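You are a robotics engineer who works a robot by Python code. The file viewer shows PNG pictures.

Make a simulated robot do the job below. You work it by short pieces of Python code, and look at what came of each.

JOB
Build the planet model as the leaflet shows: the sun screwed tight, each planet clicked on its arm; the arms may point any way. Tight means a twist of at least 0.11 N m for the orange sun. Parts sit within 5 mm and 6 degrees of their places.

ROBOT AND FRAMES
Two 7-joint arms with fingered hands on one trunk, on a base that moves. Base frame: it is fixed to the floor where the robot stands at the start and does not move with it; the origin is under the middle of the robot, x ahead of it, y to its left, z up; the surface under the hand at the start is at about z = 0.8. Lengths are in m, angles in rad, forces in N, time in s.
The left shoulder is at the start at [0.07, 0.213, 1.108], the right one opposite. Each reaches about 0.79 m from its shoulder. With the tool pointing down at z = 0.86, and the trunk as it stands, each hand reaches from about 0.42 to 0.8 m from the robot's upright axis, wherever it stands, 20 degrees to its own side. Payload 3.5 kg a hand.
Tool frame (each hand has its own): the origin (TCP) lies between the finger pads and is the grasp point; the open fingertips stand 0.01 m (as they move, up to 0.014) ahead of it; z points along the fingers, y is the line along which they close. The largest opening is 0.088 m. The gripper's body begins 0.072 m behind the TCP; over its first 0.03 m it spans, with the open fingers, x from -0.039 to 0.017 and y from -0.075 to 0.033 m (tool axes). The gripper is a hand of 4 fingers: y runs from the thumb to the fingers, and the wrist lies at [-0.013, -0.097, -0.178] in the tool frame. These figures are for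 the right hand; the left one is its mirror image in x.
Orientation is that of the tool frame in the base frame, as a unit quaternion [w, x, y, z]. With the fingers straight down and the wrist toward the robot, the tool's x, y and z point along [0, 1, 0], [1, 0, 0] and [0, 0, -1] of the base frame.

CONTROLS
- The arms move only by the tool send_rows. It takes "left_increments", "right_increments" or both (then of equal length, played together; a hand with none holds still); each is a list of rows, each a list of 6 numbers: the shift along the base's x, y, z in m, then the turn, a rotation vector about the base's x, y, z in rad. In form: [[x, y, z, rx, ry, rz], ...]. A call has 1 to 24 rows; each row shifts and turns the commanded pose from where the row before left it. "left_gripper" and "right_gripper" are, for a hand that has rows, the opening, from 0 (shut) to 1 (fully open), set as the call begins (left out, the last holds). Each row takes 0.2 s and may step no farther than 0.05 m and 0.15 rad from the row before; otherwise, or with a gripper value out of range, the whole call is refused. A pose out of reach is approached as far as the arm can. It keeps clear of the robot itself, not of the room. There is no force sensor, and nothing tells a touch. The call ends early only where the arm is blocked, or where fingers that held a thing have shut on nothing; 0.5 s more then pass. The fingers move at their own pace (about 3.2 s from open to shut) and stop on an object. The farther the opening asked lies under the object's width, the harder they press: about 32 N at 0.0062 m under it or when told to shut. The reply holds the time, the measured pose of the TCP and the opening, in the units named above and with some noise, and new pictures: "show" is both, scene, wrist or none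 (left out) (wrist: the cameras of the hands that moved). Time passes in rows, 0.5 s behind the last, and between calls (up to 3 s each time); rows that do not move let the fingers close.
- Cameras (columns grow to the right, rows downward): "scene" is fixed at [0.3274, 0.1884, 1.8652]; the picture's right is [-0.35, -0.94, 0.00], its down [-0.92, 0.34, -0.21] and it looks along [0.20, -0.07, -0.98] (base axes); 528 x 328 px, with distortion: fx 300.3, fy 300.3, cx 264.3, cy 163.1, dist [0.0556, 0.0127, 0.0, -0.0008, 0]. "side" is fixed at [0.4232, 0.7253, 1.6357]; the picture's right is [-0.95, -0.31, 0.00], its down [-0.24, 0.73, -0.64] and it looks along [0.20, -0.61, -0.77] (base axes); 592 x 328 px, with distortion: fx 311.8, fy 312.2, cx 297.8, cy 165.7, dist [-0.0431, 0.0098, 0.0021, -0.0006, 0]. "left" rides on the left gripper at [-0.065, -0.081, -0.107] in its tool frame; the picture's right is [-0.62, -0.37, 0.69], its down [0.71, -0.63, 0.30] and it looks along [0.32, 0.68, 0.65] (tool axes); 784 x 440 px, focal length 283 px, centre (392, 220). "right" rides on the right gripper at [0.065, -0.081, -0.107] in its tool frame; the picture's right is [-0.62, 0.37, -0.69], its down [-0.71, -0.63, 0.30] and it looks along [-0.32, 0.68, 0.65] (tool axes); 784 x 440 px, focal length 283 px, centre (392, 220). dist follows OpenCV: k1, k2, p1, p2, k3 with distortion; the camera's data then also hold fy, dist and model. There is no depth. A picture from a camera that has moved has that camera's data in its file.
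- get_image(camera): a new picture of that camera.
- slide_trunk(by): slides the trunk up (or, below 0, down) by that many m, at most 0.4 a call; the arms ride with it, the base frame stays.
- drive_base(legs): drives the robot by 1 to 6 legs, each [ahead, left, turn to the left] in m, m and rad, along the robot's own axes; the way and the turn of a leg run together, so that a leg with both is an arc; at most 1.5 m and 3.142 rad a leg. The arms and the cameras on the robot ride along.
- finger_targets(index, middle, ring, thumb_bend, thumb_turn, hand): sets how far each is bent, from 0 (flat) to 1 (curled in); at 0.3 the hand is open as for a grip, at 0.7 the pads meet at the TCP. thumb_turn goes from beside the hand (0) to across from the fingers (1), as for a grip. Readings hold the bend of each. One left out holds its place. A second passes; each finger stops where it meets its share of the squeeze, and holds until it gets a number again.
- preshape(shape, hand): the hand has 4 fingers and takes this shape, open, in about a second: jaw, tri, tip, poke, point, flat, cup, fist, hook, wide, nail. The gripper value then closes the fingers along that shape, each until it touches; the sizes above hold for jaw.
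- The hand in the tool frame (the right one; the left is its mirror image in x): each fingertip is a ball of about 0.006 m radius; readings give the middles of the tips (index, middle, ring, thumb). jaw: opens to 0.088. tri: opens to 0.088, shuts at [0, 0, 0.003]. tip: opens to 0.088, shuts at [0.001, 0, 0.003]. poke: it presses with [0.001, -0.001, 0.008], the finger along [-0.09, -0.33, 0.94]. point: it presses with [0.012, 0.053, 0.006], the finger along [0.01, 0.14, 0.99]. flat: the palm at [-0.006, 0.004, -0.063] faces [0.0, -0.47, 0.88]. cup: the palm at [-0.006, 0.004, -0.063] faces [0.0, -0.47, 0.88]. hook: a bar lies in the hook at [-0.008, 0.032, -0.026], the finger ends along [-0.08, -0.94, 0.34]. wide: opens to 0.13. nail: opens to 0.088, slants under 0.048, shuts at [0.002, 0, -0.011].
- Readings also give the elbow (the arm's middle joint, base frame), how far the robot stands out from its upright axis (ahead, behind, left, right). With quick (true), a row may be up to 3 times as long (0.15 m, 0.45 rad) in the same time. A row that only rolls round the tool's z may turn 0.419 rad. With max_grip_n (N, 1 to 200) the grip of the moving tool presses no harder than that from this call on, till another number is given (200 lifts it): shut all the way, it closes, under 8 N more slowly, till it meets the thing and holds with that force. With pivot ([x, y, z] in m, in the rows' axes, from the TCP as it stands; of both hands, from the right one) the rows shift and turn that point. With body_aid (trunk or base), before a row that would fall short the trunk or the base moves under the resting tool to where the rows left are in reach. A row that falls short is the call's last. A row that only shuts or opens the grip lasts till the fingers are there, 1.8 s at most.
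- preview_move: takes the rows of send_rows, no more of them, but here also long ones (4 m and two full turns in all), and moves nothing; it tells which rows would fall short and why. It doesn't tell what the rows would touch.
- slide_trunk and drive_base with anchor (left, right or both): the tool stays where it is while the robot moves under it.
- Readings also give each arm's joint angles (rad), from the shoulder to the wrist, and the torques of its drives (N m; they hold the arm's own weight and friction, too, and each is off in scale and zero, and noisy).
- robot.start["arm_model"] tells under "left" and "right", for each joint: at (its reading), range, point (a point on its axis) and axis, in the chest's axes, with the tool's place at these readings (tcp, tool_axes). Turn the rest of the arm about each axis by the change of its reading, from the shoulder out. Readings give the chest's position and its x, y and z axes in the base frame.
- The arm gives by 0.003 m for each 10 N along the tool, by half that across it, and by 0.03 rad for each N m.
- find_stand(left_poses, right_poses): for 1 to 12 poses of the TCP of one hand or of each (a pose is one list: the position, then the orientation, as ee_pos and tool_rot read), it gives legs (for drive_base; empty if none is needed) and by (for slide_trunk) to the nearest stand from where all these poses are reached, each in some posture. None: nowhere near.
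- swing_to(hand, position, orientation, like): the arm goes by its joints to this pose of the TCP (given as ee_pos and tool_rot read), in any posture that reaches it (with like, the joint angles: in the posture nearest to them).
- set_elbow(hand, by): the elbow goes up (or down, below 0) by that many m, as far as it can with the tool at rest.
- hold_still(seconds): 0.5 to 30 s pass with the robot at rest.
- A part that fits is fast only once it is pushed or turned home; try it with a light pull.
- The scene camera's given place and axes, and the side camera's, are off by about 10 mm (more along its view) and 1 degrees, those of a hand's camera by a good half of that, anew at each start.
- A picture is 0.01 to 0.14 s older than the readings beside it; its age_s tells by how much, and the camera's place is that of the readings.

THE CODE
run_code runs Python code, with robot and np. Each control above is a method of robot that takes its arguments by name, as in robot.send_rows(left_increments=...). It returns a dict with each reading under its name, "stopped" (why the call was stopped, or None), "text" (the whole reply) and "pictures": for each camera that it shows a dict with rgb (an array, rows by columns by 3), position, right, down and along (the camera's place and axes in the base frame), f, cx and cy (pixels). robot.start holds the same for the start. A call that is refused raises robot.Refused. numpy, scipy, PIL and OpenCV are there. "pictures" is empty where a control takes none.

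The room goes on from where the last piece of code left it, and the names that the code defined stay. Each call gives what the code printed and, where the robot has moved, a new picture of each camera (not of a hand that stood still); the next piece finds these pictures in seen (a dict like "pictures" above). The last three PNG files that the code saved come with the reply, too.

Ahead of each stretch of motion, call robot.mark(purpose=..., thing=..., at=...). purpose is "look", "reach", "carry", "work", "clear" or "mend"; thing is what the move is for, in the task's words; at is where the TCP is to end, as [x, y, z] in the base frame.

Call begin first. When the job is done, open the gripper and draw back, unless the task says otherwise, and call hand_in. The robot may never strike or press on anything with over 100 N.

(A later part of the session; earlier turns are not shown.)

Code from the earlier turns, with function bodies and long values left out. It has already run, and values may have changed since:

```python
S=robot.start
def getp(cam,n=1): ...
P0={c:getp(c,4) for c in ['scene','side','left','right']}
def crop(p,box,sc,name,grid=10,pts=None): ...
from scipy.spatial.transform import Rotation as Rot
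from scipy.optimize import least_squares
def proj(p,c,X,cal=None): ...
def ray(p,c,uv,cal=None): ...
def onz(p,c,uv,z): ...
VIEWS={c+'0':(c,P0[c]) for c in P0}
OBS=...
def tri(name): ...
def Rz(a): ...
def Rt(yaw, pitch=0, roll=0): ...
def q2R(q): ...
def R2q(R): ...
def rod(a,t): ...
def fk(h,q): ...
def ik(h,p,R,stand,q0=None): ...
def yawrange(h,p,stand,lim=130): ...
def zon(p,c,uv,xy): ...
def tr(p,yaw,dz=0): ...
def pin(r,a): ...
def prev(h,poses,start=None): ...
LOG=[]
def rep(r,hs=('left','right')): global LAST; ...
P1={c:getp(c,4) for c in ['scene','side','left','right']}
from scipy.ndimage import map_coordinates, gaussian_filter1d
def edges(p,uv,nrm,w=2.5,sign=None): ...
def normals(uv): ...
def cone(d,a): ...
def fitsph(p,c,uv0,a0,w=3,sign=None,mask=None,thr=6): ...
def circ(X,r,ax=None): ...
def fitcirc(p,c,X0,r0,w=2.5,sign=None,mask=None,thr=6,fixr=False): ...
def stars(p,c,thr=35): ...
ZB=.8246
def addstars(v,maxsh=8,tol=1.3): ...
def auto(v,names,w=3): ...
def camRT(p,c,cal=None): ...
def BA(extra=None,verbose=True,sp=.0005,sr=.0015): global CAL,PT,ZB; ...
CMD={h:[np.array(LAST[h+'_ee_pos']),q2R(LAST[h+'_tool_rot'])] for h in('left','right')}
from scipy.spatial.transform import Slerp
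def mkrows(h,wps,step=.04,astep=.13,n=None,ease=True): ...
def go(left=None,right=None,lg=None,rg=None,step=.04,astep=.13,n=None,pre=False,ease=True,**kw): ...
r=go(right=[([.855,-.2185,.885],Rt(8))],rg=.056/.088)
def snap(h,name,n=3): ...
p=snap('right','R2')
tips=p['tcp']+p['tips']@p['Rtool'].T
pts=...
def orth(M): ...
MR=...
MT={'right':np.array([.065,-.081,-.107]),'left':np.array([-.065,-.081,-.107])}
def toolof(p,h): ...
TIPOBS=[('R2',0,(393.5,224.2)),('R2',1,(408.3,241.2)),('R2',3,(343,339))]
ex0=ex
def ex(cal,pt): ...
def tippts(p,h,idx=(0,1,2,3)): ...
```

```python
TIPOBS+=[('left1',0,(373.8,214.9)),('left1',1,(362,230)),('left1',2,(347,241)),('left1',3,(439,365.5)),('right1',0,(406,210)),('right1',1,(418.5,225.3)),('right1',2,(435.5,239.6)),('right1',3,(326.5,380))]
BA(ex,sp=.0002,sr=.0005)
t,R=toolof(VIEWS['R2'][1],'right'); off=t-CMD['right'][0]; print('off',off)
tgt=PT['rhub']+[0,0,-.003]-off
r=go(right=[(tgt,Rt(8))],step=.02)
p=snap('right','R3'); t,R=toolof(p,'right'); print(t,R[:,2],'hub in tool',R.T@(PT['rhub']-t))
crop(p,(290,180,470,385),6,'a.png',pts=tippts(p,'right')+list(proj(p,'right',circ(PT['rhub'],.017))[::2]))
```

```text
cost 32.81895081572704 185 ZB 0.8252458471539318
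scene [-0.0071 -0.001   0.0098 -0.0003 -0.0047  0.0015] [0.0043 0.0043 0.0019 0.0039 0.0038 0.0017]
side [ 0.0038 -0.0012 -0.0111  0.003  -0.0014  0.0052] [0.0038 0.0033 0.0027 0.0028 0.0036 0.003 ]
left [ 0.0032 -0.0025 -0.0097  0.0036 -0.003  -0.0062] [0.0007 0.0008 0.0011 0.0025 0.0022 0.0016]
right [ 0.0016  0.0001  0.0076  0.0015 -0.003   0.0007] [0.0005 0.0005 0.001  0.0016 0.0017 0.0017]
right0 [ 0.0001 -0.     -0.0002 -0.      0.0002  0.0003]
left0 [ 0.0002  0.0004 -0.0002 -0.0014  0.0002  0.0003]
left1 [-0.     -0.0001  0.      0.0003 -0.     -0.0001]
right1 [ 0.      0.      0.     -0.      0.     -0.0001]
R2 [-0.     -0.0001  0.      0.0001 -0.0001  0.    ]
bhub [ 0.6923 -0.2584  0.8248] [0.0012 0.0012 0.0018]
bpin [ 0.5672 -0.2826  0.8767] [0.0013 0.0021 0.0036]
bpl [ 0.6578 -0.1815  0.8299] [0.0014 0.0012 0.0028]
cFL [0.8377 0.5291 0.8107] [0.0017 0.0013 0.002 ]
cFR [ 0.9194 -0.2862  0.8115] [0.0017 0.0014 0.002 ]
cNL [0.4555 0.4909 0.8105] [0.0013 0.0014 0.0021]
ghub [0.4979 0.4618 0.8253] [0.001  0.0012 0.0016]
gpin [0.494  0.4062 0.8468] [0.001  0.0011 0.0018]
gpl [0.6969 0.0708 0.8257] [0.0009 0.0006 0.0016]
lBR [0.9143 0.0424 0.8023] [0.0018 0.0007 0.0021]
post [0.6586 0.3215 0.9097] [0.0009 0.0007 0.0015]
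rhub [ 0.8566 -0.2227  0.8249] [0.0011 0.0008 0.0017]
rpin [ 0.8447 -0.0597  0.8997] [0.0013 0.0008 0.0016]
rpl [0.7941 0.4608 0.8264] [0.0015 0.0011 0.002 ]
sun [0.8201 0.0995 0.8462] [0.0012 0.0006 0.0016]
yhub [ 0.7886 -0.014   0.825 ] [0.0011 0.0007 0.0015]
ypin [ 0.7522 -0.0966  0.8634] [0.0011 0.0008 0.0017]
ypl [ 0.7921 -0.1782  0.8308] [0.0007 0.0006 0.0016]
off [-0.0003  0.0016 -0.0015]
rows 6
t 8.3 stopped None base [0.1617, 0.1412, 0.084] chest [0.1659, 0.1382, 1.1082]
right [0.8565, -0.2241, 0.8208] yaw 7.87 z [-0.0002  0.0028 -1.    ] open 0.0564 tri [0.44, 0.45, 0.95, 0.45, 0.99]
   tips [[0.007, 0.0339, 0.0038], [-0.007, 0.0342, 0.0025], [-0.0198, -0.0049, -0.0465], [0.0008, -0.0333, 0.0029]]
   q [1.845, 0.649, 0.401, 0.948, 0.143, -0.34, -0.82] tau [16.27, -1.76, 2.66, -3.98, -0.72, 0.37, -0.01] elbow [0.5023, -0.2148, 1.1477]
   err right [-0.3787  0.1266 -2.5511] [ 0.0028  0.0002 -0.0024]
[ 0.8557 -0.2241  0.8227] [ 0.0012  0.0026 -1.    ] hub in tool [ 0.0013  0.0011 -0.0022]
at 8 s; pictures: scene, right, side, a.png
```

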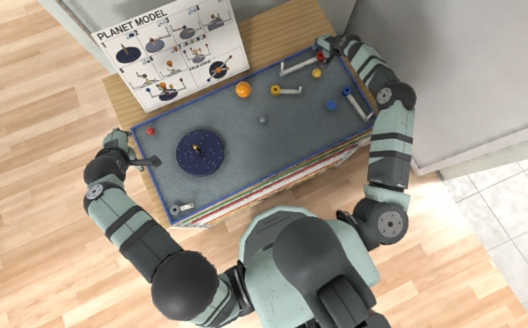

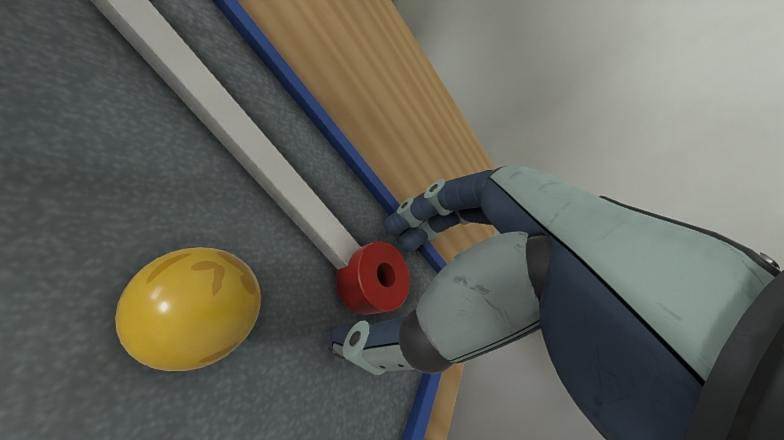

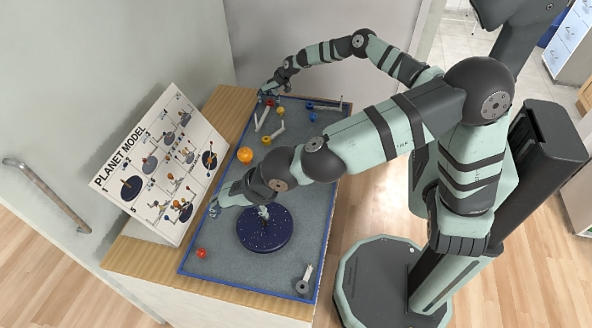

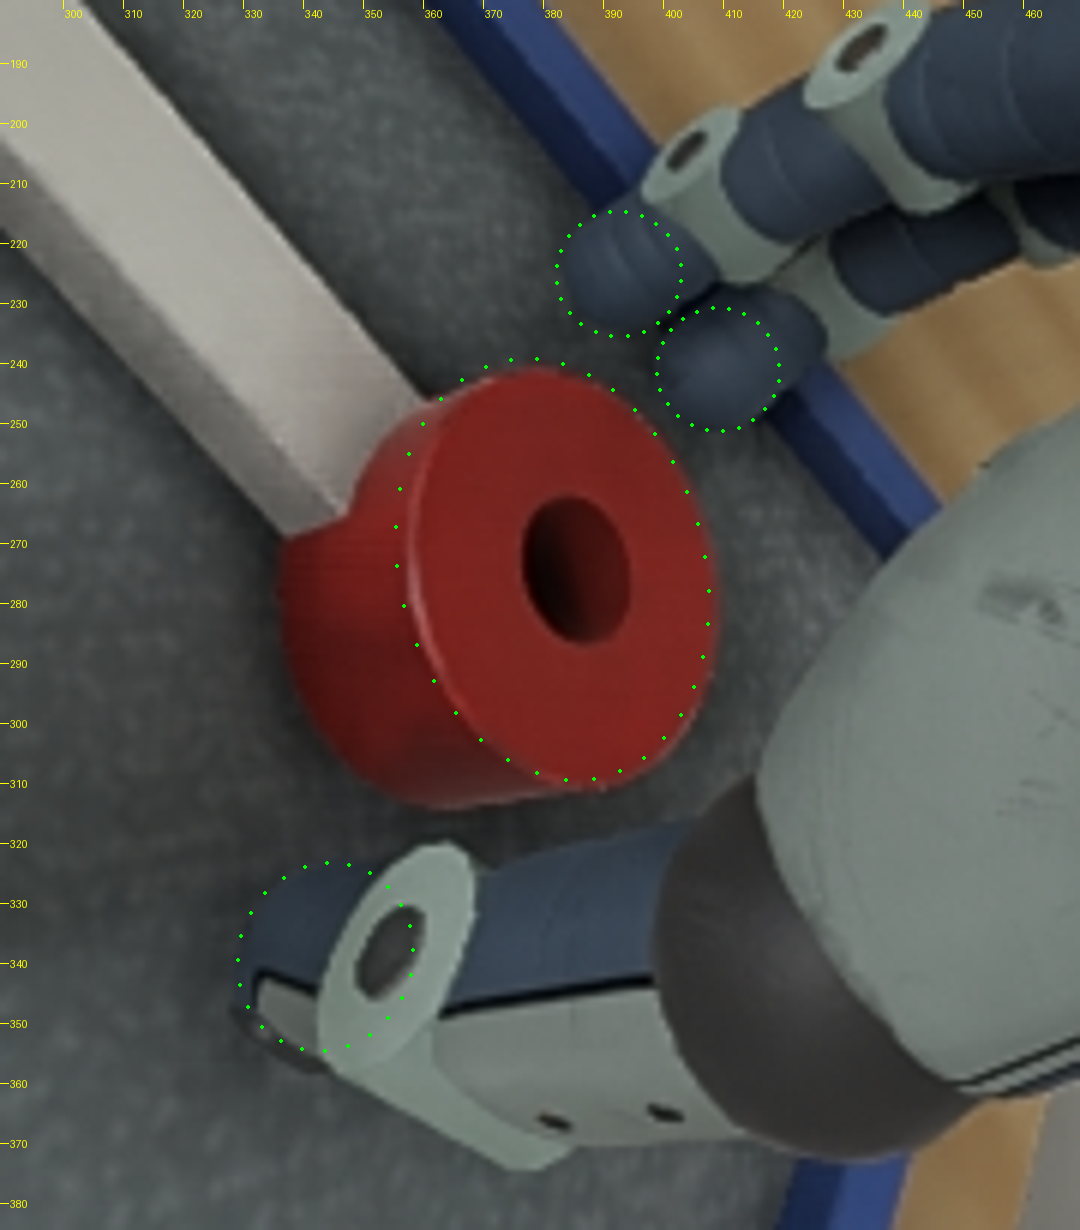

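```python
print(seen['right']['position'],p['position'],seen['right']['along'],p['along'])
def toolcam(p,h):
    M=MR[h]; return dict(rgb=p['rgb'],position=MT[h],right=M[:,0],down=M[:,1],along=M[:,2],f=p['f'],cx=p['cx'],cy=p['cy'],tips=p.get('tips'))
auto('R3',['rhub','ypl'],4)
BA(ex,sp=.0006,sr=.0015)
q=toolcam(p,'right')
for z in [-.001,-.003,-.005]:
    X=onz(q,'right',OBS['R3']['rhub'],z)
    f=fitcirc(q,'right',X,.006,2,sign=[1,0,0]); g=fitcirc(q,'right',X,.017,2,sign=[-1,.5,.5],mask=lambda e:(e[:,0]>370+(e[:,1]-242)*.28))
    t,D=ray(q,'right',g['e']); Q=t+D*((z-t[2])/D[:,2])[:,None]
    print(z,f['X'],f['r'],g['X'],g['r'],g['n'],np.linalg.norm(Q-f['X'],axis=1).mean())
for rr in LOG[-2:]:
    a,b,_=fk('right',rr['right_joint angles']); C=np.array(rr['chest axes']).T; print(C@a+rr['chest position'],(C@b)[:,2],rr['right_ee_pos'])
```

```text
[ 0.7664 -0.1712  0.9297] [ 0.7664 -0.1712  0.9297] [ 0.7228 -0.2252 -0.6533] [ 0.7228 -0.2252 -0.6533]
R3 rhub [383.5849 273.0376] [385.8364 274.3894] 0.006015218158823776 72
R3 ypl [193.2799 302.2427] [196.2875 305.1742] r 0.0159 72 0.08
cost 30.704635431866684 189 ZB 0.8252734641236845
scene [-0.0072 -0.0009  0.01    0.0001 -0.0048  0.0029] [0.0045 0.0044 0.0023 0.004  0.004  0.0022]
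side [ 0.0037 -0.0014 -0.0107  0.0031 -0.0014  0.0069] [0.0039 0.0034 0.0032 0.003  0.0037 0.0035]
left [ 0.003  -0.002  -0.0093  0.0061 -0.0027 -0.0054] [0.0008 0.0009 0.0013 0.0035 0.003  0.0023]
right [ 0.0015  0.0001  0.0078  0.0006 -0.0025  0.0017] [0.0005 0.0006 0.0011 0.0025 0.0025 0.0025]
right0 [ 0.0003 -0.0002 -0.0009 -0.0003  0.      0.0005]
left0 [ 0.0006  0.0003 -0.0006 -0.0018 -0.0009  0.0002]
left1 [-0.     -0.0004  0.      0.001   0.0001 -0.0003]
right1 [ 0.0001  0.0001 -0.     -0.0001  0.0002  0.    ]
R2 [ 0.0001  0.0002  0.0001  0.0001 -0.0002 -0.0003]
R3 [-0.0006 -0.0004  0.0001  0.0001 -0.0004  0.0003]
bhub [ 0.6919 -0.2584  0.8252] [0.0013 0.0013 0.0019]
bpin [ 0.5669 -0.2829  0.8765] [0.0014 0.0023 0.0037]
bpl [ 0.6576 -0.1816  0.83  ] [0.0015 0.0013 0.0029]
cFL [0.8385 0.5284 0.8111] [0.0021 0.0017 0.0021]
cFR [ 0.919  -0.2864  0.8119] [0.002  0.0016 0.0022]
cNL [0.4562 0.4908 0.811 ] [0.0016 0.0017 0.0023]
ghub [0.4985 0.4617 0.8257] [0.0014 0.0015 0.0018]
gpin [0.4945 0.4061 0.847 ] [0.0013 0.0014 0.0021]
gpl [0.697  0.0707 0.826 ] [0.0011 0.0007 0.0019]
lBR [0.9139 0.0419 0.8031] [0.0021 0.0009 0.0024]
post [0.659  0.3214 0.9098] [0.0011 0.0009 0.0017]
rhub [ 0.8562 -0.2228  0.8256] [0.0013 0.001  0.0017]
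rpin [ 0.8444 -0.06    0.9001] [0.0015 0.0009 0.0019]
rpl [0.7947 0.4602 0.827 ] [0.0019 0.0014 0.0022]
sun [0.82   0.0991 0.8469] [0.0014 0.0007 0.0019]
yhub [ 0.7884 -0.0143  0.8255] [0.0013 0.0008 0.0017]
ypin [ 0.752  -0.0967  0.8638] [0.0013 0.0009 0.002 ]
ypl [ 0.7922 -0.1786  0.8307] [0.0009 0.0007 0.0018]
-0.001 [-0.0009  0.0024 -0.001 ] 0.006075936813781268 [-0.0006  0.002  -0.001 ] 0.01704576758087838 41 0.01681612412645229
-0.003 [ 0.0003  0.0008 -0.003 ] 0.005957541402408694 [ 0.0006  0.0005 -0.003 ] 0.01671047903231811 41 0.016491539368183858
-0.005 [ 0.0015 -0.0007 -0.005 ] 0.005839083108115481 [ 0.0018 -0.001  -0.005 ] 0.016375009957904328 41 0.016158850577069936
[ 0.8521 -0.2187  0.8863] [ 0.0051  0.0018 -1.    ] [0.8561, -0.2184, 0.8851]
[ 0.8539 -0.2245  0.8245] [ 0.0048  0.0023 -1.    ] [0.8565, -0.2241, 0.8208]
at 8 s; pictures: none, as the robot has not moved
```

```python
Z6=[0.]*6
def grip(h,val,N=None,n=1):
    a={h+'_increments':[Z6]*n,h+'_gripper':float(val)}
    if N: a['max_grip_n']=N
    r=robot.send_rows(**a); rep(r,[h]); return r
r=grip('right',0,15)
p=snap('right','R4'); q=toolcam(p,'right')
crop(p,(290,180,470,385),6,'a.png',pts=tippts(p,'right')+list(proj(q,'right',circ([0,.0013,-.0023],.017))[::2]))
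```

```text
t 10.4 stopped None base [0.1617, 0.1412, 0.084] chest [0.1657, 0.1382, 1.1082]
right [0.8562, -0.2241, 0.8211] yaw 7.87 z [-0.0002  0.0028 -1.    ] open 0.0261 tri [0.59, 0.6, 0.98, 0.56, 1.0]
   tips [[0.0078, 0.0173, 0.0023], [-0.0081, 0.0164, 0.0024], [-0.0215, -0.0052, -0.0498], [-0.0003, -0.0214, 0.0022]]
   q [1.847, 0.651, 0.401, 0.949, 0.143, -0.34, -0.82] tau [15.91, -2.16, 2.73, -4.71, -0.68, 0.27, 0.06] elbow [0.5033, -0.2143, 1.1484]
at 10 s; pictures: scene, right, side, a.png
```

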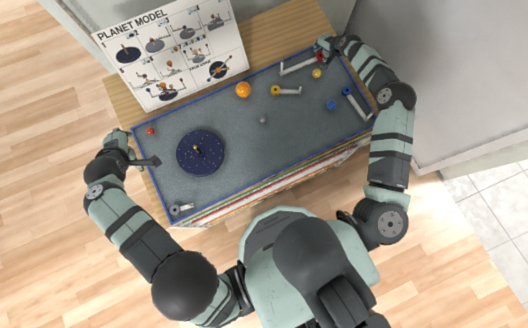

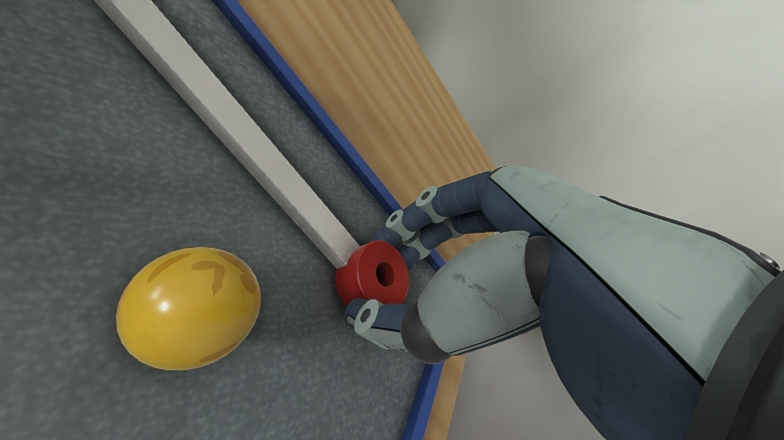

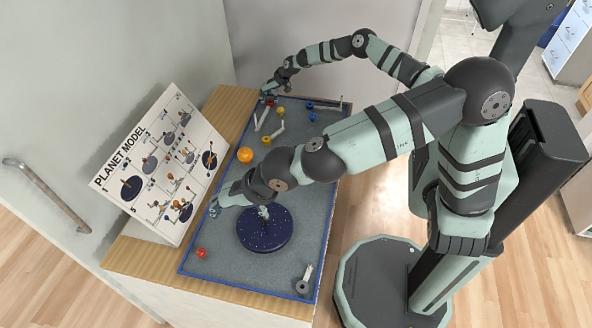

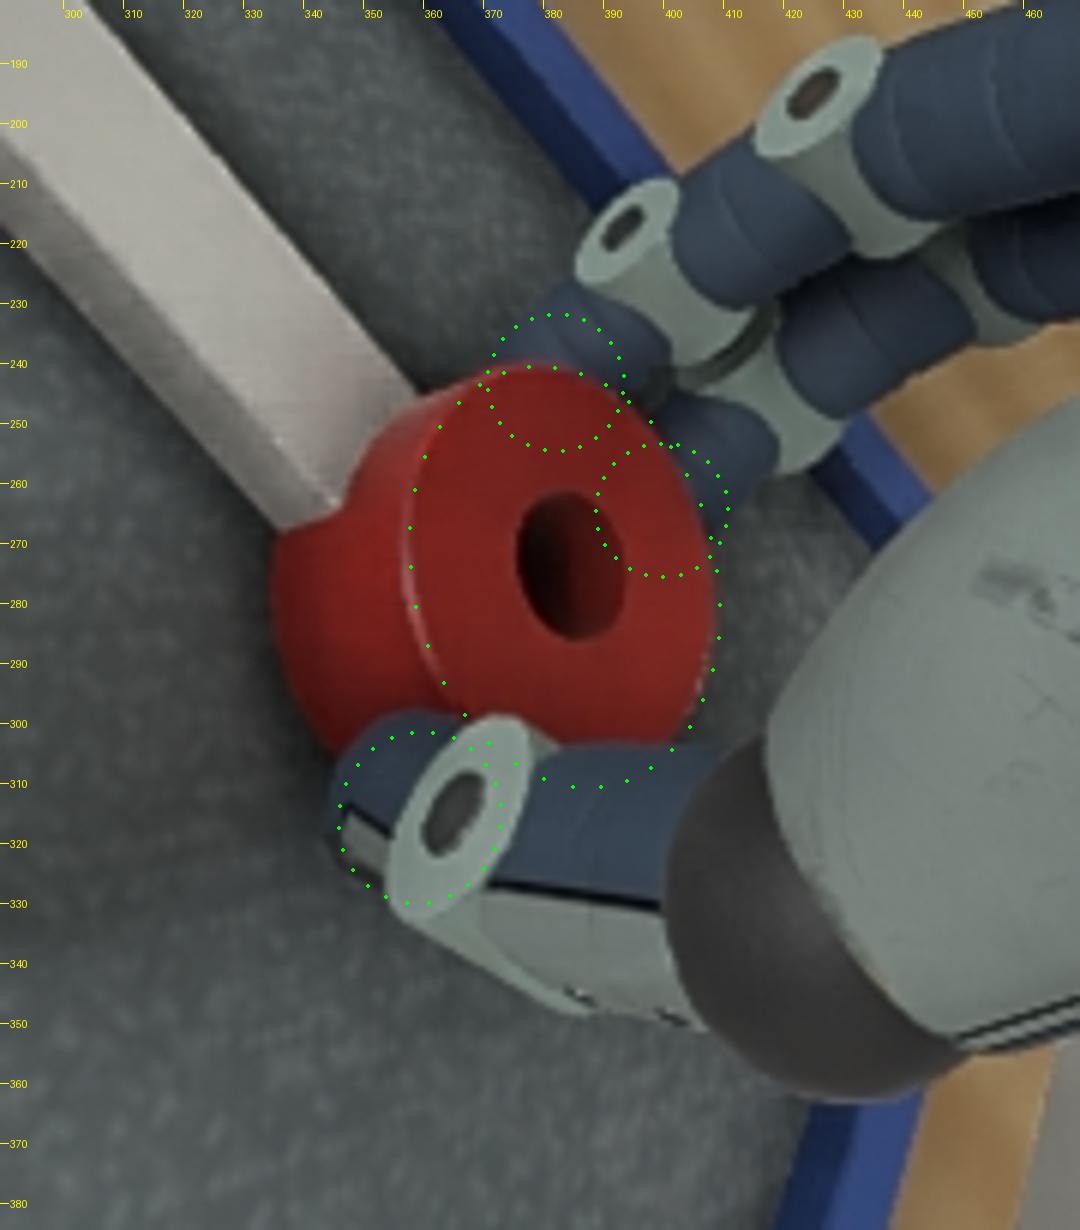

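```python
robot.mark(purpose='carry',thing='red arm',at=[0.659,0.3214,0.845])
r=go(right=[(CMD['right'][0]+[-.003,0,.06],Rt(8))],step=.02)
p=snap('right','R5'); 
def blend(a,b,box,sc,name):
    A=VIEWS[a][1]['rgb'].astype(float);B=VIEWS[b][1]['rgb'].astype(float)
    crop(dict(rgb=((A+B)/2).astype(np.uint8)),box,sc,name,grid=20)
blend('R4','R5',(60,0,460,350),3,'a.png')
```

```text
rows 6
t 12.0 stopped None base [0.1617, 0.1412, 0.084] chest [0.1656, 0.1381, 1.1077]
right [0.8534, -0.2244, 0.8817] yaw 7.87 z [ 0.0028  0.0002 -1.    ] open 0.0259 tri [0.59, 0.6, 1.0, 0.56, 1.0]
   tips [[0.0078, 0.0173, 0.0023], [-0.0068, 0.0167, 0.0028], [-0.0213, -0.004, -0.0548], [-0.0003, -0.0214, 0.0022]]
   q [2.021, 0.674, 0.396, 1.038, 0.26, -0.379, -0.862] tau [15.8, -3.59, 3.07, -4.52, -0.63, 0.13, 0.07] elbow [0.4922, -0.2241, 1.1855]
   err right [-0.4787 -0.1734 -1.6511] [ 0.0002 -0.0028 -0.0024]
at 12 s; pictures: scene, right, side, a.png
```

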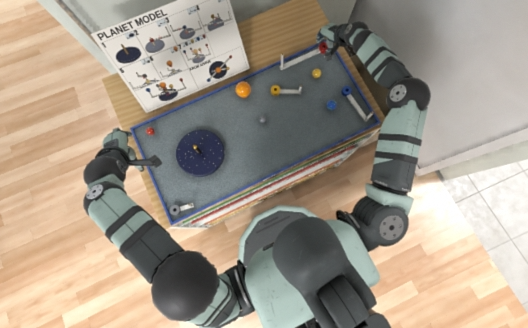

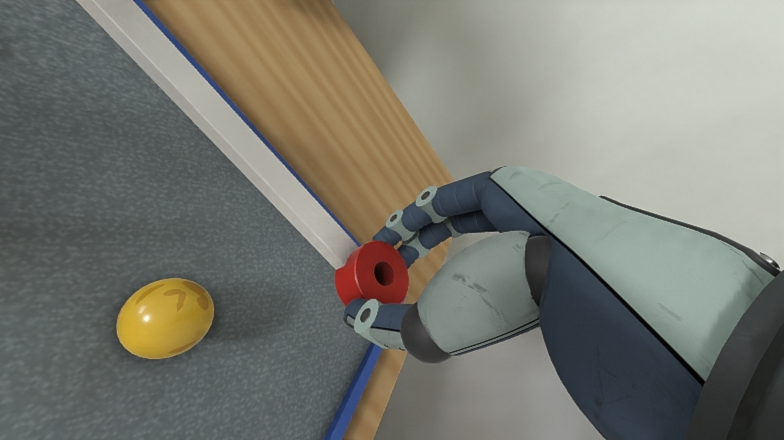

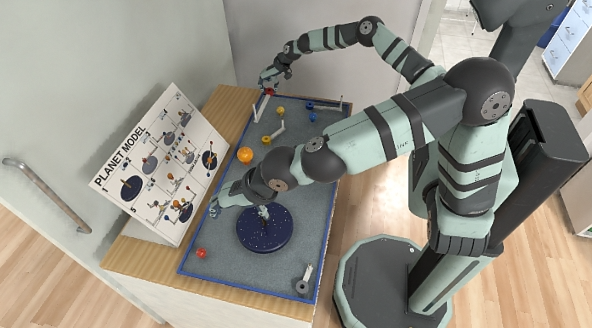

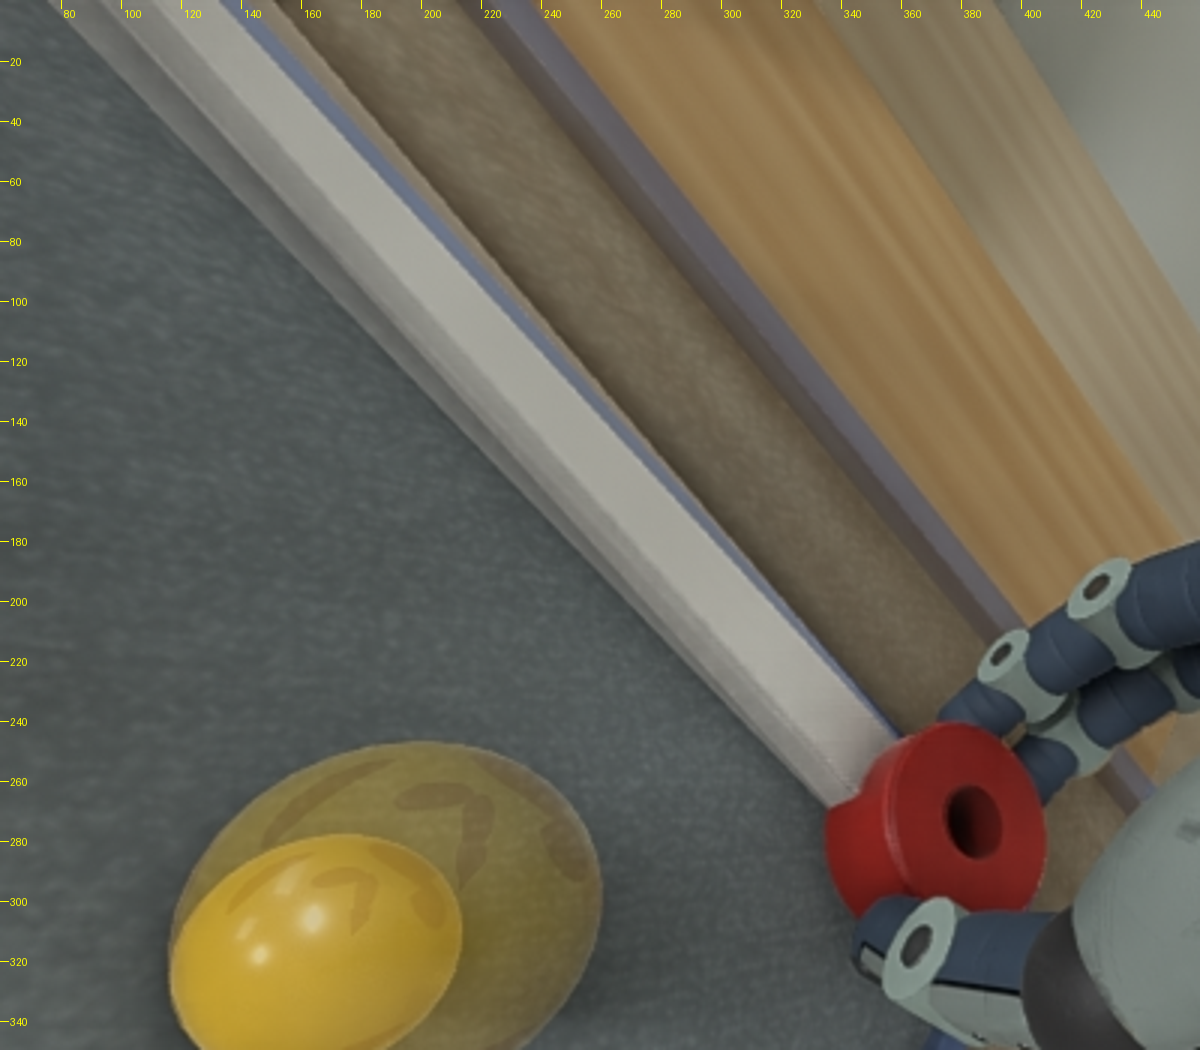

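```python
def baredges(p,rows_):
    out=[]
    im=p['rgb'].astype(float)
    for v in rows_:
        u0=int(115+v*.9); s=im[v,u0-55:u0+55]; g=gaussian_filter1d(s[:,0],.8,order=1)
        i=g.argmin(); j=i-15-np.argmax(g[:i-15][::-1])
        sub=lambda k:k+.5*(g[k-1]-g[k+1])/(g[k-1]-2*g[k]+g[k+1])
        out.append((v,u0-55+sub(j),u0-55+sub(i)))
    return np.array(out)
a=baredges(VIEWS['R4'][1],[4,60,120,180,225]); b=baredges(VIEWS['R5'][1],[4,60,120,180,225]); print(a,b)
q=toolcam(VIEWS['R4'][1],'right')
for z in [.006,.008,.0095]:
    print(z,[ (onz(q,'right',(r_[1],r_[0]),z)[:2],onz(q,'right',(r_[2],r_[0]),z)[:2]) for r_ in a[[0,-1]]])
E=np.array([onz(q,'right',(r_[2],r_[0]),.008) for r_ in a])
for ang in [0,2,3,4]:
    uv=proj(q,'right',(E-[0,0,.003])@Rot.from_rotvec([0,-np.radians(ang),0]).as_matrix().T+[0,0,.003]); print(ang,np.polyval(np.polyfit(uv[:,1],uv[:,0],1),a[:,0]))
post=PT['post']
for y in [10,20,30]:
    go(right=[([.80,-.10,.955],Rt(12)),([post[0],post[1],.955],Rt(y,0,3)),([post[0],post[1],.845],Rt(y,0,3))],pre=True,step=.05)
go(left=[([.4985,.4617,.93],Rt(0)),([.4985,.4617,.82],Rt(0))],pre=True)
```

```text
[[  4.     122.8499 154.2298]
 [ 60.     149.1685 202.0748]
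 [120.     200.4111 253.0177]
 [180.     256.1029 304.0456]
 [225.     316.6525 342.0703]] [[  4.      79.4639 136.183 ]
 [ 60.     133.439  187.7651]
 [120.     191.4215 242.761 ]
 [180.     248.4823 297.7593]
 [225.     296.3489 339.081 ]]
0.006 [(array([0.1437, 0.007 ]), array([0.1425, 0.0177])), (array([ 0.0397, -0.0011]), array([0.0301, 0.0094]))]
0.008 [(array([0.1453, 0.0085]), array([0.144 , 0.0194])), (array([0.0392, 0.0002]), array([0.0296, 0.0109]))]
0.0095 [(array([0.1464, 0.0096]), array([0.1451, 0.0207])), (array([0.0389, 0.0013]), array([0.0291, 0.0121]))]
0 [154.3625 201.9601 252.9576 303.955  342.2031]
2 [143.7026 193.5732 247.0061 300.439  340.5136]
3 [138.2958 189.3187 243.9861 298.6535 339.654 ]
4 [132.8329 185.0195 240.9338 296.848  338.7837]
17 every row is in reach
right fingertips at the last pose, as now bent (base frame): [[0.674, 0.332, 0.841], [0.676, 0.317, 0.841], [0.658, 0.296, 0.898], [0.637, 0.317, 0.842]]
17 every row is in reach
right fingertips at the last pose, as now bent (base frame): [[0.672, 0.334, 0.841], [0.676, 0.32, 0.841], [0.662, 0.297, 0.898], [0.638, 0.314, 0.842]]
17 every row is in reach
right fingertips at the last pose, as now bent (base frame): [[0.67, 0.337, 0.841], [0.676, 0.323, 0.841], [0.666, 0.298, 0.898], [0.64, 0.31, 0.842]]
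11 left hand would fall short: row 7 (row 7: joint 4 at its end (1 is at the shoulder); short by 0.032 m and 0.017 rad; another posture of the arm reaches the last pose; with body_aid the robot looks for a place from which the rows are in reach)
left fingertips at the last pose, as now bent (base frame): [[0.547, 0.456, 0.819], [0.548, 0.47, 0.818], [0.548, 0.484, 0.821], [0.448, 0.461, 0.82]]
at 12 s; pictures: scene, side
```

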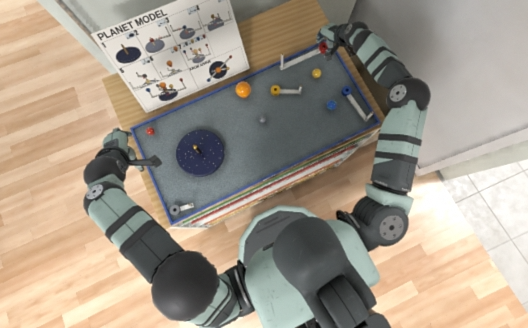

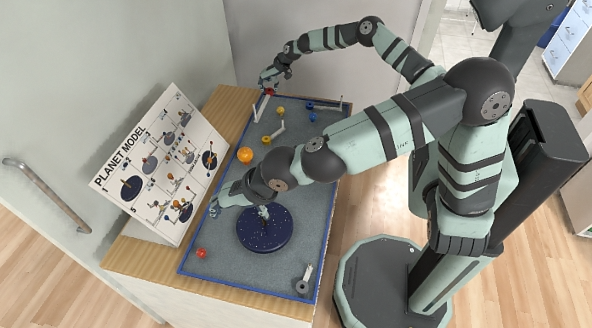

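```python
for y in [-30,-40,-50]:
    go(left=[([.4985,.4617,.90],Rt(y)),([.4985,.4617,.82],Rt(y))],pre=True)
```

```text
10 every row is in reach
left fingertips at the last pose, as now bent (base frame): [[0.537, 0.432, 0.819], [0.545, 0.444, 0.818], [0.552, 0.456, 0.821], [0.454, 0.486, 0.82]]
11 every row is in reach
left fingertips at the last pose, as now bent (base frame): [[0.532, 0.425, 0.819], [0.542, 0.436, 0.818], [0.551, 0.446, 0.821], [0.459, 0.493, 0.82]]
12 every row is in reach
left fingertips at the last pose, as now bent (base frame): [[0.525, 0.42, 0.819], [0.537, 0.428, 0.818], [0.548, 0.437, 0.821], [0.466, 0.499, 0.82]]
at 12 s; pictures: scene, side
```

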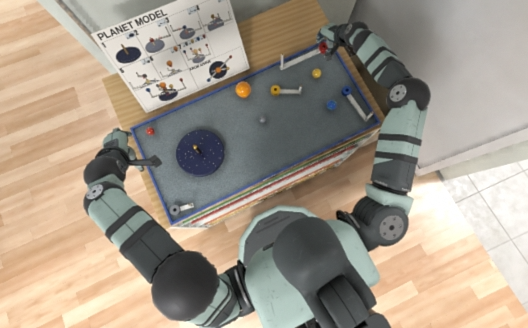

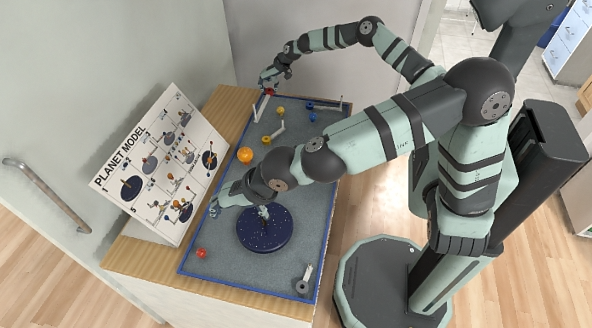

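```python
r=go(right=[([.82,-.15,.94],Rt(9,0,2)),([.72,.17,.955],Rt(13,0,3.4)),([post[0],post[1],.938],Rt(15,0,3.4))],left=[([.485,.485,.90],Rt(-35))],step=.042)
p=snap('right','R6'); pl_=snap('left','L6')
print(baredges(p,[4,60,120,180,225]))
crop(p,(290,210,440,360),7,'a.png',pts=list(proj(p,'right',circ(post,.004))[::4]))
u=proj(pl_,'left',post).astype(int); crop(pl_,(u[0]-60,u[1]-60,u[0]+90,u[1]+70),7,'b.png',pts=list(proj(pl_,'left',circ(post,.004))[::8]))
```

```text
rows 17
t 16.5 stopped None base [0.1617, 0.1412, 0.084] chest [0.1655, 0.1407, 1.1079]
left [0.4838, 0.4836, 0.8995] yaw -35.13 z [ 0.0026  0.0036 -1.    ] open 0.0873 jaw [0.3, 0.3, 0.3, 0.3, 0.97]
   tips [[-0.0051, 0.0486, 0.0025], [0.009, 0.0506, 0.0021], [0.0229, 0.0502, 0.0006], [0.0, -0.0499, 0.0008]]
   q [2.62, 0.281, -0.862, 2.365, -0.883, -0.145, -1.398] tau [7.6, -4.82, -1.39, -2.29, -0.74, 0.0, -0.07] elbow [0.3618, 0.4751, 1.3385]
right [0.6591, 0.3212, 0.9374] yaw 14.80 z [-0.0176  0.059  -0.9981] open 0.0248 tri [0.59, 0.6, 1.0, 0.56, 1.0]
   tips [[0.007, 0.018, 0.003], [-0.0068, 0.0167, 0.0028], [-0.0213, -0.004, -0.0548], [0.0008, -0.0206, 0.0015]]
   q [2.243, -0.302, 0.974, 1.457, 0.82, -0.068, 0.12] tau [12.73, 5.46, 2.87, -5.02, -0.01, 0.56, 0.03] elbow [0.4652, 0.0621, 1.2654]
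   err left [-1.2 -1.4 -0.5] [ 0.0036 -0.0026 -0.0022]
   err right [ 0.0829 -0.1659 -0.6   ] [ 0.0017  0.0025 -0.0036]
[[  4.      87.973  103.2137]
 [ 60.     124.7695 138.8469]
 [120.     202.3381 243.9445]
 [180.     254.0761 298.0612]
 [225.     297.6601 338.9849]]
at 16 s; pictures: scene, right, left, side, a.png, b.png
```

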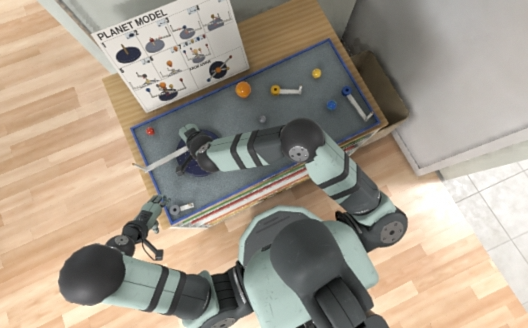

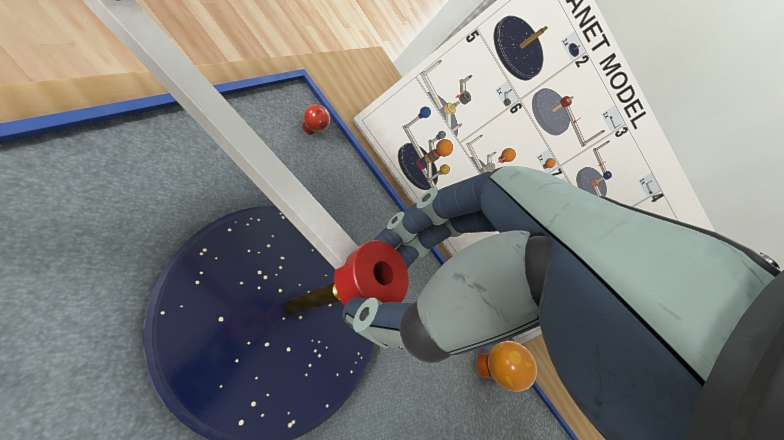

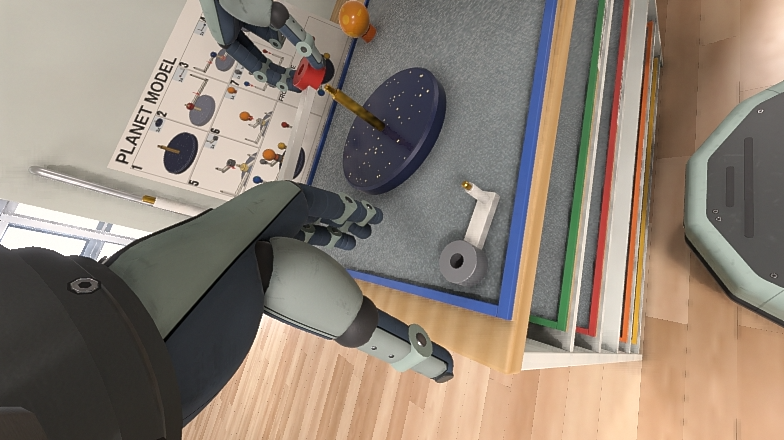

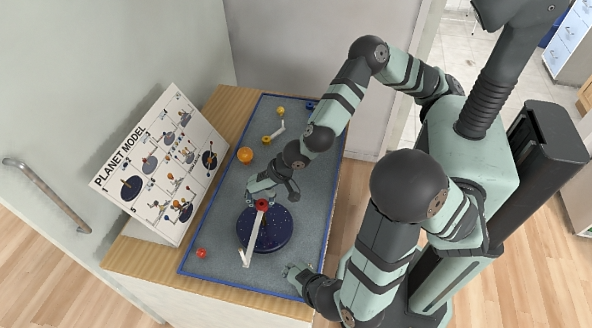

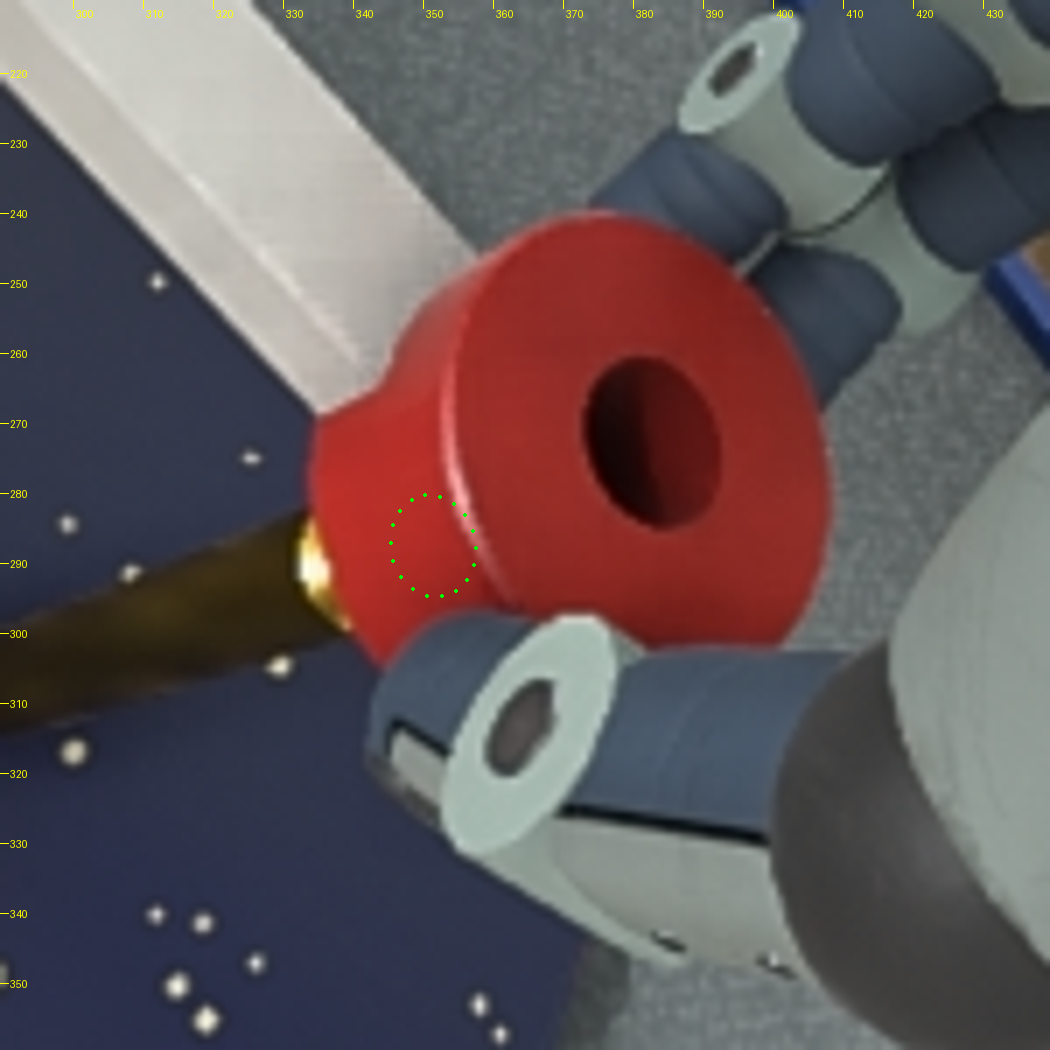

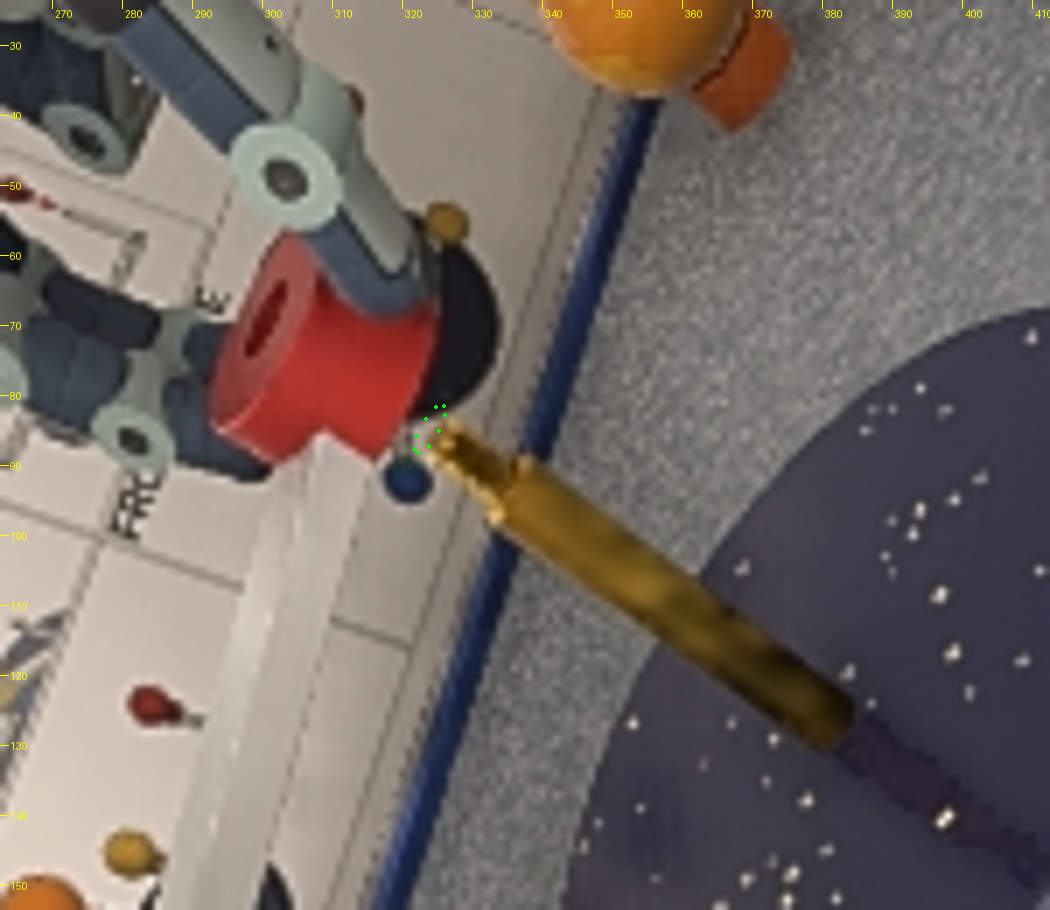

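```python
addstars('R6');addstars('L6',tol=1.0)
auto('R6',['sun','rpl'],4); auto('L6',['ghub','sun'],4)
OBS['L6']['post']=(325.3,86)
BA(ex,sp=.0006,sr=.0015)
def cyl_sil(p,c,X,ax,r,hs):
    t=camRT(p,c)[1]; v=t-X; v=v-ax*(v@ax); L=np.linalg.norm(v); v/=L; w=np.cross(ax,v); ca=r/L; sa=np.sqrt(1-ca*ca)
    return [X+np.outer(hs,ax)+r*(ca*v+s*sa*w) for s in(1,-1)]
def axis(a,b): v=np.array([a,b,1.]); return v/np.linalg.norm(v)
def fitmodel(model,x0,views,ws=(3,2,1.5),thr=6,prior=None,keep=None):
    # model(x,p,c)-> list of (points Nx3, sign or None, inside point)
    x=np.array(x0,float)
    for w in ws:
        data=[]
        for v in views:
            c,p=VIEWS[v]
            for k,(Pn,sg,ins) in enumerate(model(x,p,c)):
                uv=proj(p,c,Pn); tg=np.gradient(uv,axis=0); n=np.c_[tg[:,1],-tg[:,0]]; n/=np.linalg.norm(n,axis=1)[:,None]
                n*=np.sign(((uv-proj(p,c,ins))*n).sum(1))[:,None]
                e,st=edges(p,uv,n,w,sg); ok=st>thr
                if keep: ok&=keep(v,k,p,e,n)
                data.append((v,k,e,n,ok))
        def res(x):
            r=[];M={v:model(x,VIEWS[v][1],VIEWS[v][0]) for v in views}
            for v,k,e,n,ok in data:
                c,p=VIEWS[v]; r.append((((proj(p,c,M[v][k][0])-e)*n).sum(1))[ok])
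            if prior: r.append(prior(x))
            return np.concatenate(r)
        s=least_squares(res,x,loss='soft_l1' if w>2 else 'cauchy',f_scale=.5,x_scale=.001); x=s.x
    E={v:np.concatenate([e[ok] for vv,k,e,n,ok in data if vv==v]) for v in views}
    print('fit n',len(s.fun),'med',round(np.median(abs(s.fun)),2),'x',np.round(x,5),'sd',np.sqrt(np.diag(np.linalg.pinv(s.jac.T@s.jac)))*.4)
    return x,E
UP=np.array([0,0,1.])
def postmodel(x,p,c):
    X=np.array([x[0],x[1],ZB]); hs=np.linspace(.004,.062,30)
    return [(s,None,X+np.outer(hs,UP)) for s in cyl_sil(p,c,X,UP,x[2],hs)]
xp,E=fitmodel(postmodel,[*PT['post'][:2],.0055],['R6','L6','left0','left1'])
for v in ['R6','L6']: fitmodel(postmodel,xp,[v],prior=lambda x:(x[:2]-xp[:2])/.003)
def col(p,uv): return np.stack([map_coordinates(p['rgb'][...,k].astype(float),[uv[:,1],uv[:,0]],order=1,mode='nearest') for k in range(3)],-1)
ISC={'red':lambda C:(C[:,0]>1.6*C[:,1])&(C[:,0]>1.6*C[:,2])&(C[:,1]<1.35*C[:,2]+3),
     'blue':lambda C:(C[:,2]>1.9*C[:,0])&(C[:,2]>1.4*C[:,1]),
     'yellow':lambda C:(C[:,0]>2*C[:,2])&(C[:,1]>1.6*C[:,2])&(C[:,0]>80)}
def hubmodel(x,p,c):
    X=x[:3];ax=axis(x[3],x[4]); hs=np.linspace(-.016,-.002,10)
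    return [(circ(X,.006,ax),[.6,.6,.6],X),(circ(X-.0003*ax,.0168,ax),None,X),(circ(X-.0177*ax,.0168,ax),None,X-.0177*ax)]+[(s,None,X+np.outer(hs,ax)) for s in cyl_sil(p,c,X,ax,.017,hs)]
def hubkeep(colr):
    def keep(v,k,p,e,n):
        if k==0: return np.ones(len(e),bool)
        return ISC[colr](col(p,e-2.2*n))&~ISC[colr](col(p,e+2.2*n))
    return keep
t,R=toolof(VIEWS['R6'][1],'right')
xh,E=fitmodel(hubmodel,[*(t+R@[.001,.0015,-.0023]),0,0],['R6','L6'],keep=hubkeep('red'))
xh1,_=fitmodel(hubmodel,xh,['R6'],keep=hubkeep('red'))
print('tool',t,R[:,2])
crop(VIEWS['R6'][1],(290,210,440,360),7,'a.png',pts=E['R6']);crop(VIEWS['L6'][1],(275,40,355,110),12,'b.png',pts=E['L6'])
```

```text
R6 stars 52 matched 47 shift [ 1.0238 -0.8319]
L6 stars 46 matched 42 shift [0.9965 0.5185]
R6 sun [511.1452 365.3901] [511.2944 364.8586] r 0.0271 66 0.09
R6 rpl [315.6667 117.6818] [316.9242 117.0417] r 0.0130 61 0.23
L6 ghub [456.1872 260.6497] [456.143  260.2954] 0.005929713590784756 72
L6 sun [352.7752  17.9077] [353.6198  19.1613] r 0.0266 49 0.31
cost 57.646384548819825 377 ZB 0.8250789988232525
scene [-0.0073 -0.0006  0.0097 -0.0001 -0.0049  0.0027] [0.0044 0.0043 0.0019 0.004  0.0038 0.0016]
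side [ 0.0038 -0.001  -0.011   0.003  -0.0014  0.0067] [0.0038 0.0033 0.0026 0.0028 0.0036 0.003 ]
left [ 0.003  -0.0012 -0.0101  0.0062 -0.0033 -0.0056] [0.0006 0.0007 0.0011 0.0021 0.002  0.0016]
right [ 0.0012 -0.0001  0.0071  0.0006 -0.0028  0.0012] [0.0005 0.0005 0.001  0.0021 0.002  0.0017]
right0 [ 0.0004 -0.0001 -0.0008 -0.0004  0.0002  0.0004]
left0 [ 0.0006  0.0006 -0.0002 -0.0017 -0.0008  0.0004]
left1 [-0.0002 -0.      0.0005  0.0007 -0.0002 -0.0002]
right1 [ 0.0002 -0.     -0.0002  0.      0.0002  0.0001]
R2 [ 0.      0.0002  0.0001  0.0002 -0.0002 -0.0003]
R3 [-0.0004 -0.0004  0.0002  0.0001 -0.0004  0.0003]
R6 [-0.0013  0.0002 -0.0004  0.     -0.0005 -0.0003]
L6 [-0.      0.0003 -0.0012  0.0002 -0.0004 -0.0004]
bhub [ 0.6917 -0.2583  0.825 ] [0.0013 0.0012 0.0016]
bpin [ 0.5666 -0.2828  0.8763] [0.0014 0.0022 0.0036]
bpl [ 0.6574 -0.1814  0.8298] [0.0015 0.0012 0.0028]
cFL [0.838  0.5292 0.8111] [0.0016 0.0011 0.0018]
cFR [ 0.9189 -0.2863  0.8118] [0.0018 0.0014 0.0019]
cNL [0.456  0.4912 0.8109] [0.0012 0.0012 0.0019]
ghub [0.498  0.4626 0.8258] [0.0009 0.0007 0.0013]
gpin [0.4937 0.4068 0.8472] [0.0009 0.0009 0.0017]
gpl [0.6966 0.0712 0.8257] [0.0009 0.0007 0.0015]
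lBR [0.9138 0.0424 0.8029] [0.0018 0.0008 0.0019]
post [0.6586 0.3223 0.909 ] [0.0008 0.0006 0.0011]
rhub [ 0.8561 -0.2226  0.8254] [0.0012 0.0009 0.0014]
rpin [ 0.8443 -0.0596  0.8999] [0.0014 0.0009 0.0016]
rpl [0.7941 0.4613 0.8271] [0.0014 0.0009 0.0016]
sun [0.8201 0.0998 0.8459] [0.0011 0.0007 0.0012]
yhub [ 0.7881 -0.0138  0.8252] [0.0011 0.0008 0.0013]
ypin [ 0.7517 -0.0964  0.8635] [0.0012 0.0009 0.0017]
ypl [ 0.7918 -0.1783  0.8307] [0.0008 0.0007 0.0016]
fit n 231 med 0.28 x [0.659  0.3222 0.0056] sd [0.0001 0.0001 0.    ]
fit n 62 med 0.31 x [0.6591 0.3223 0.0056] sd [0.0011 0.0004 0.0001]
fit n 61 med 0.1 x [0.6589 0.322  0.0057] sd [0.0011 0.0006 0.0001]
fit n 268 med 0.17 x [0.658  0.3242 0.9382 0.0006 0.0398] sd [0.0001 0.     0.0001 0.004  0.005 ]
fit n 137 med 0.12 x [0.6578 0.3242 0.9384 0.0035 0.037 ] sd [0.0003 0.0001 0.0003 0.0066 0.0055]
tool [0.6587 0.3216 0.937 ] [-0.0187  0.0584 -0.9981]
at 16 s; pictures: a.png, b.png
```

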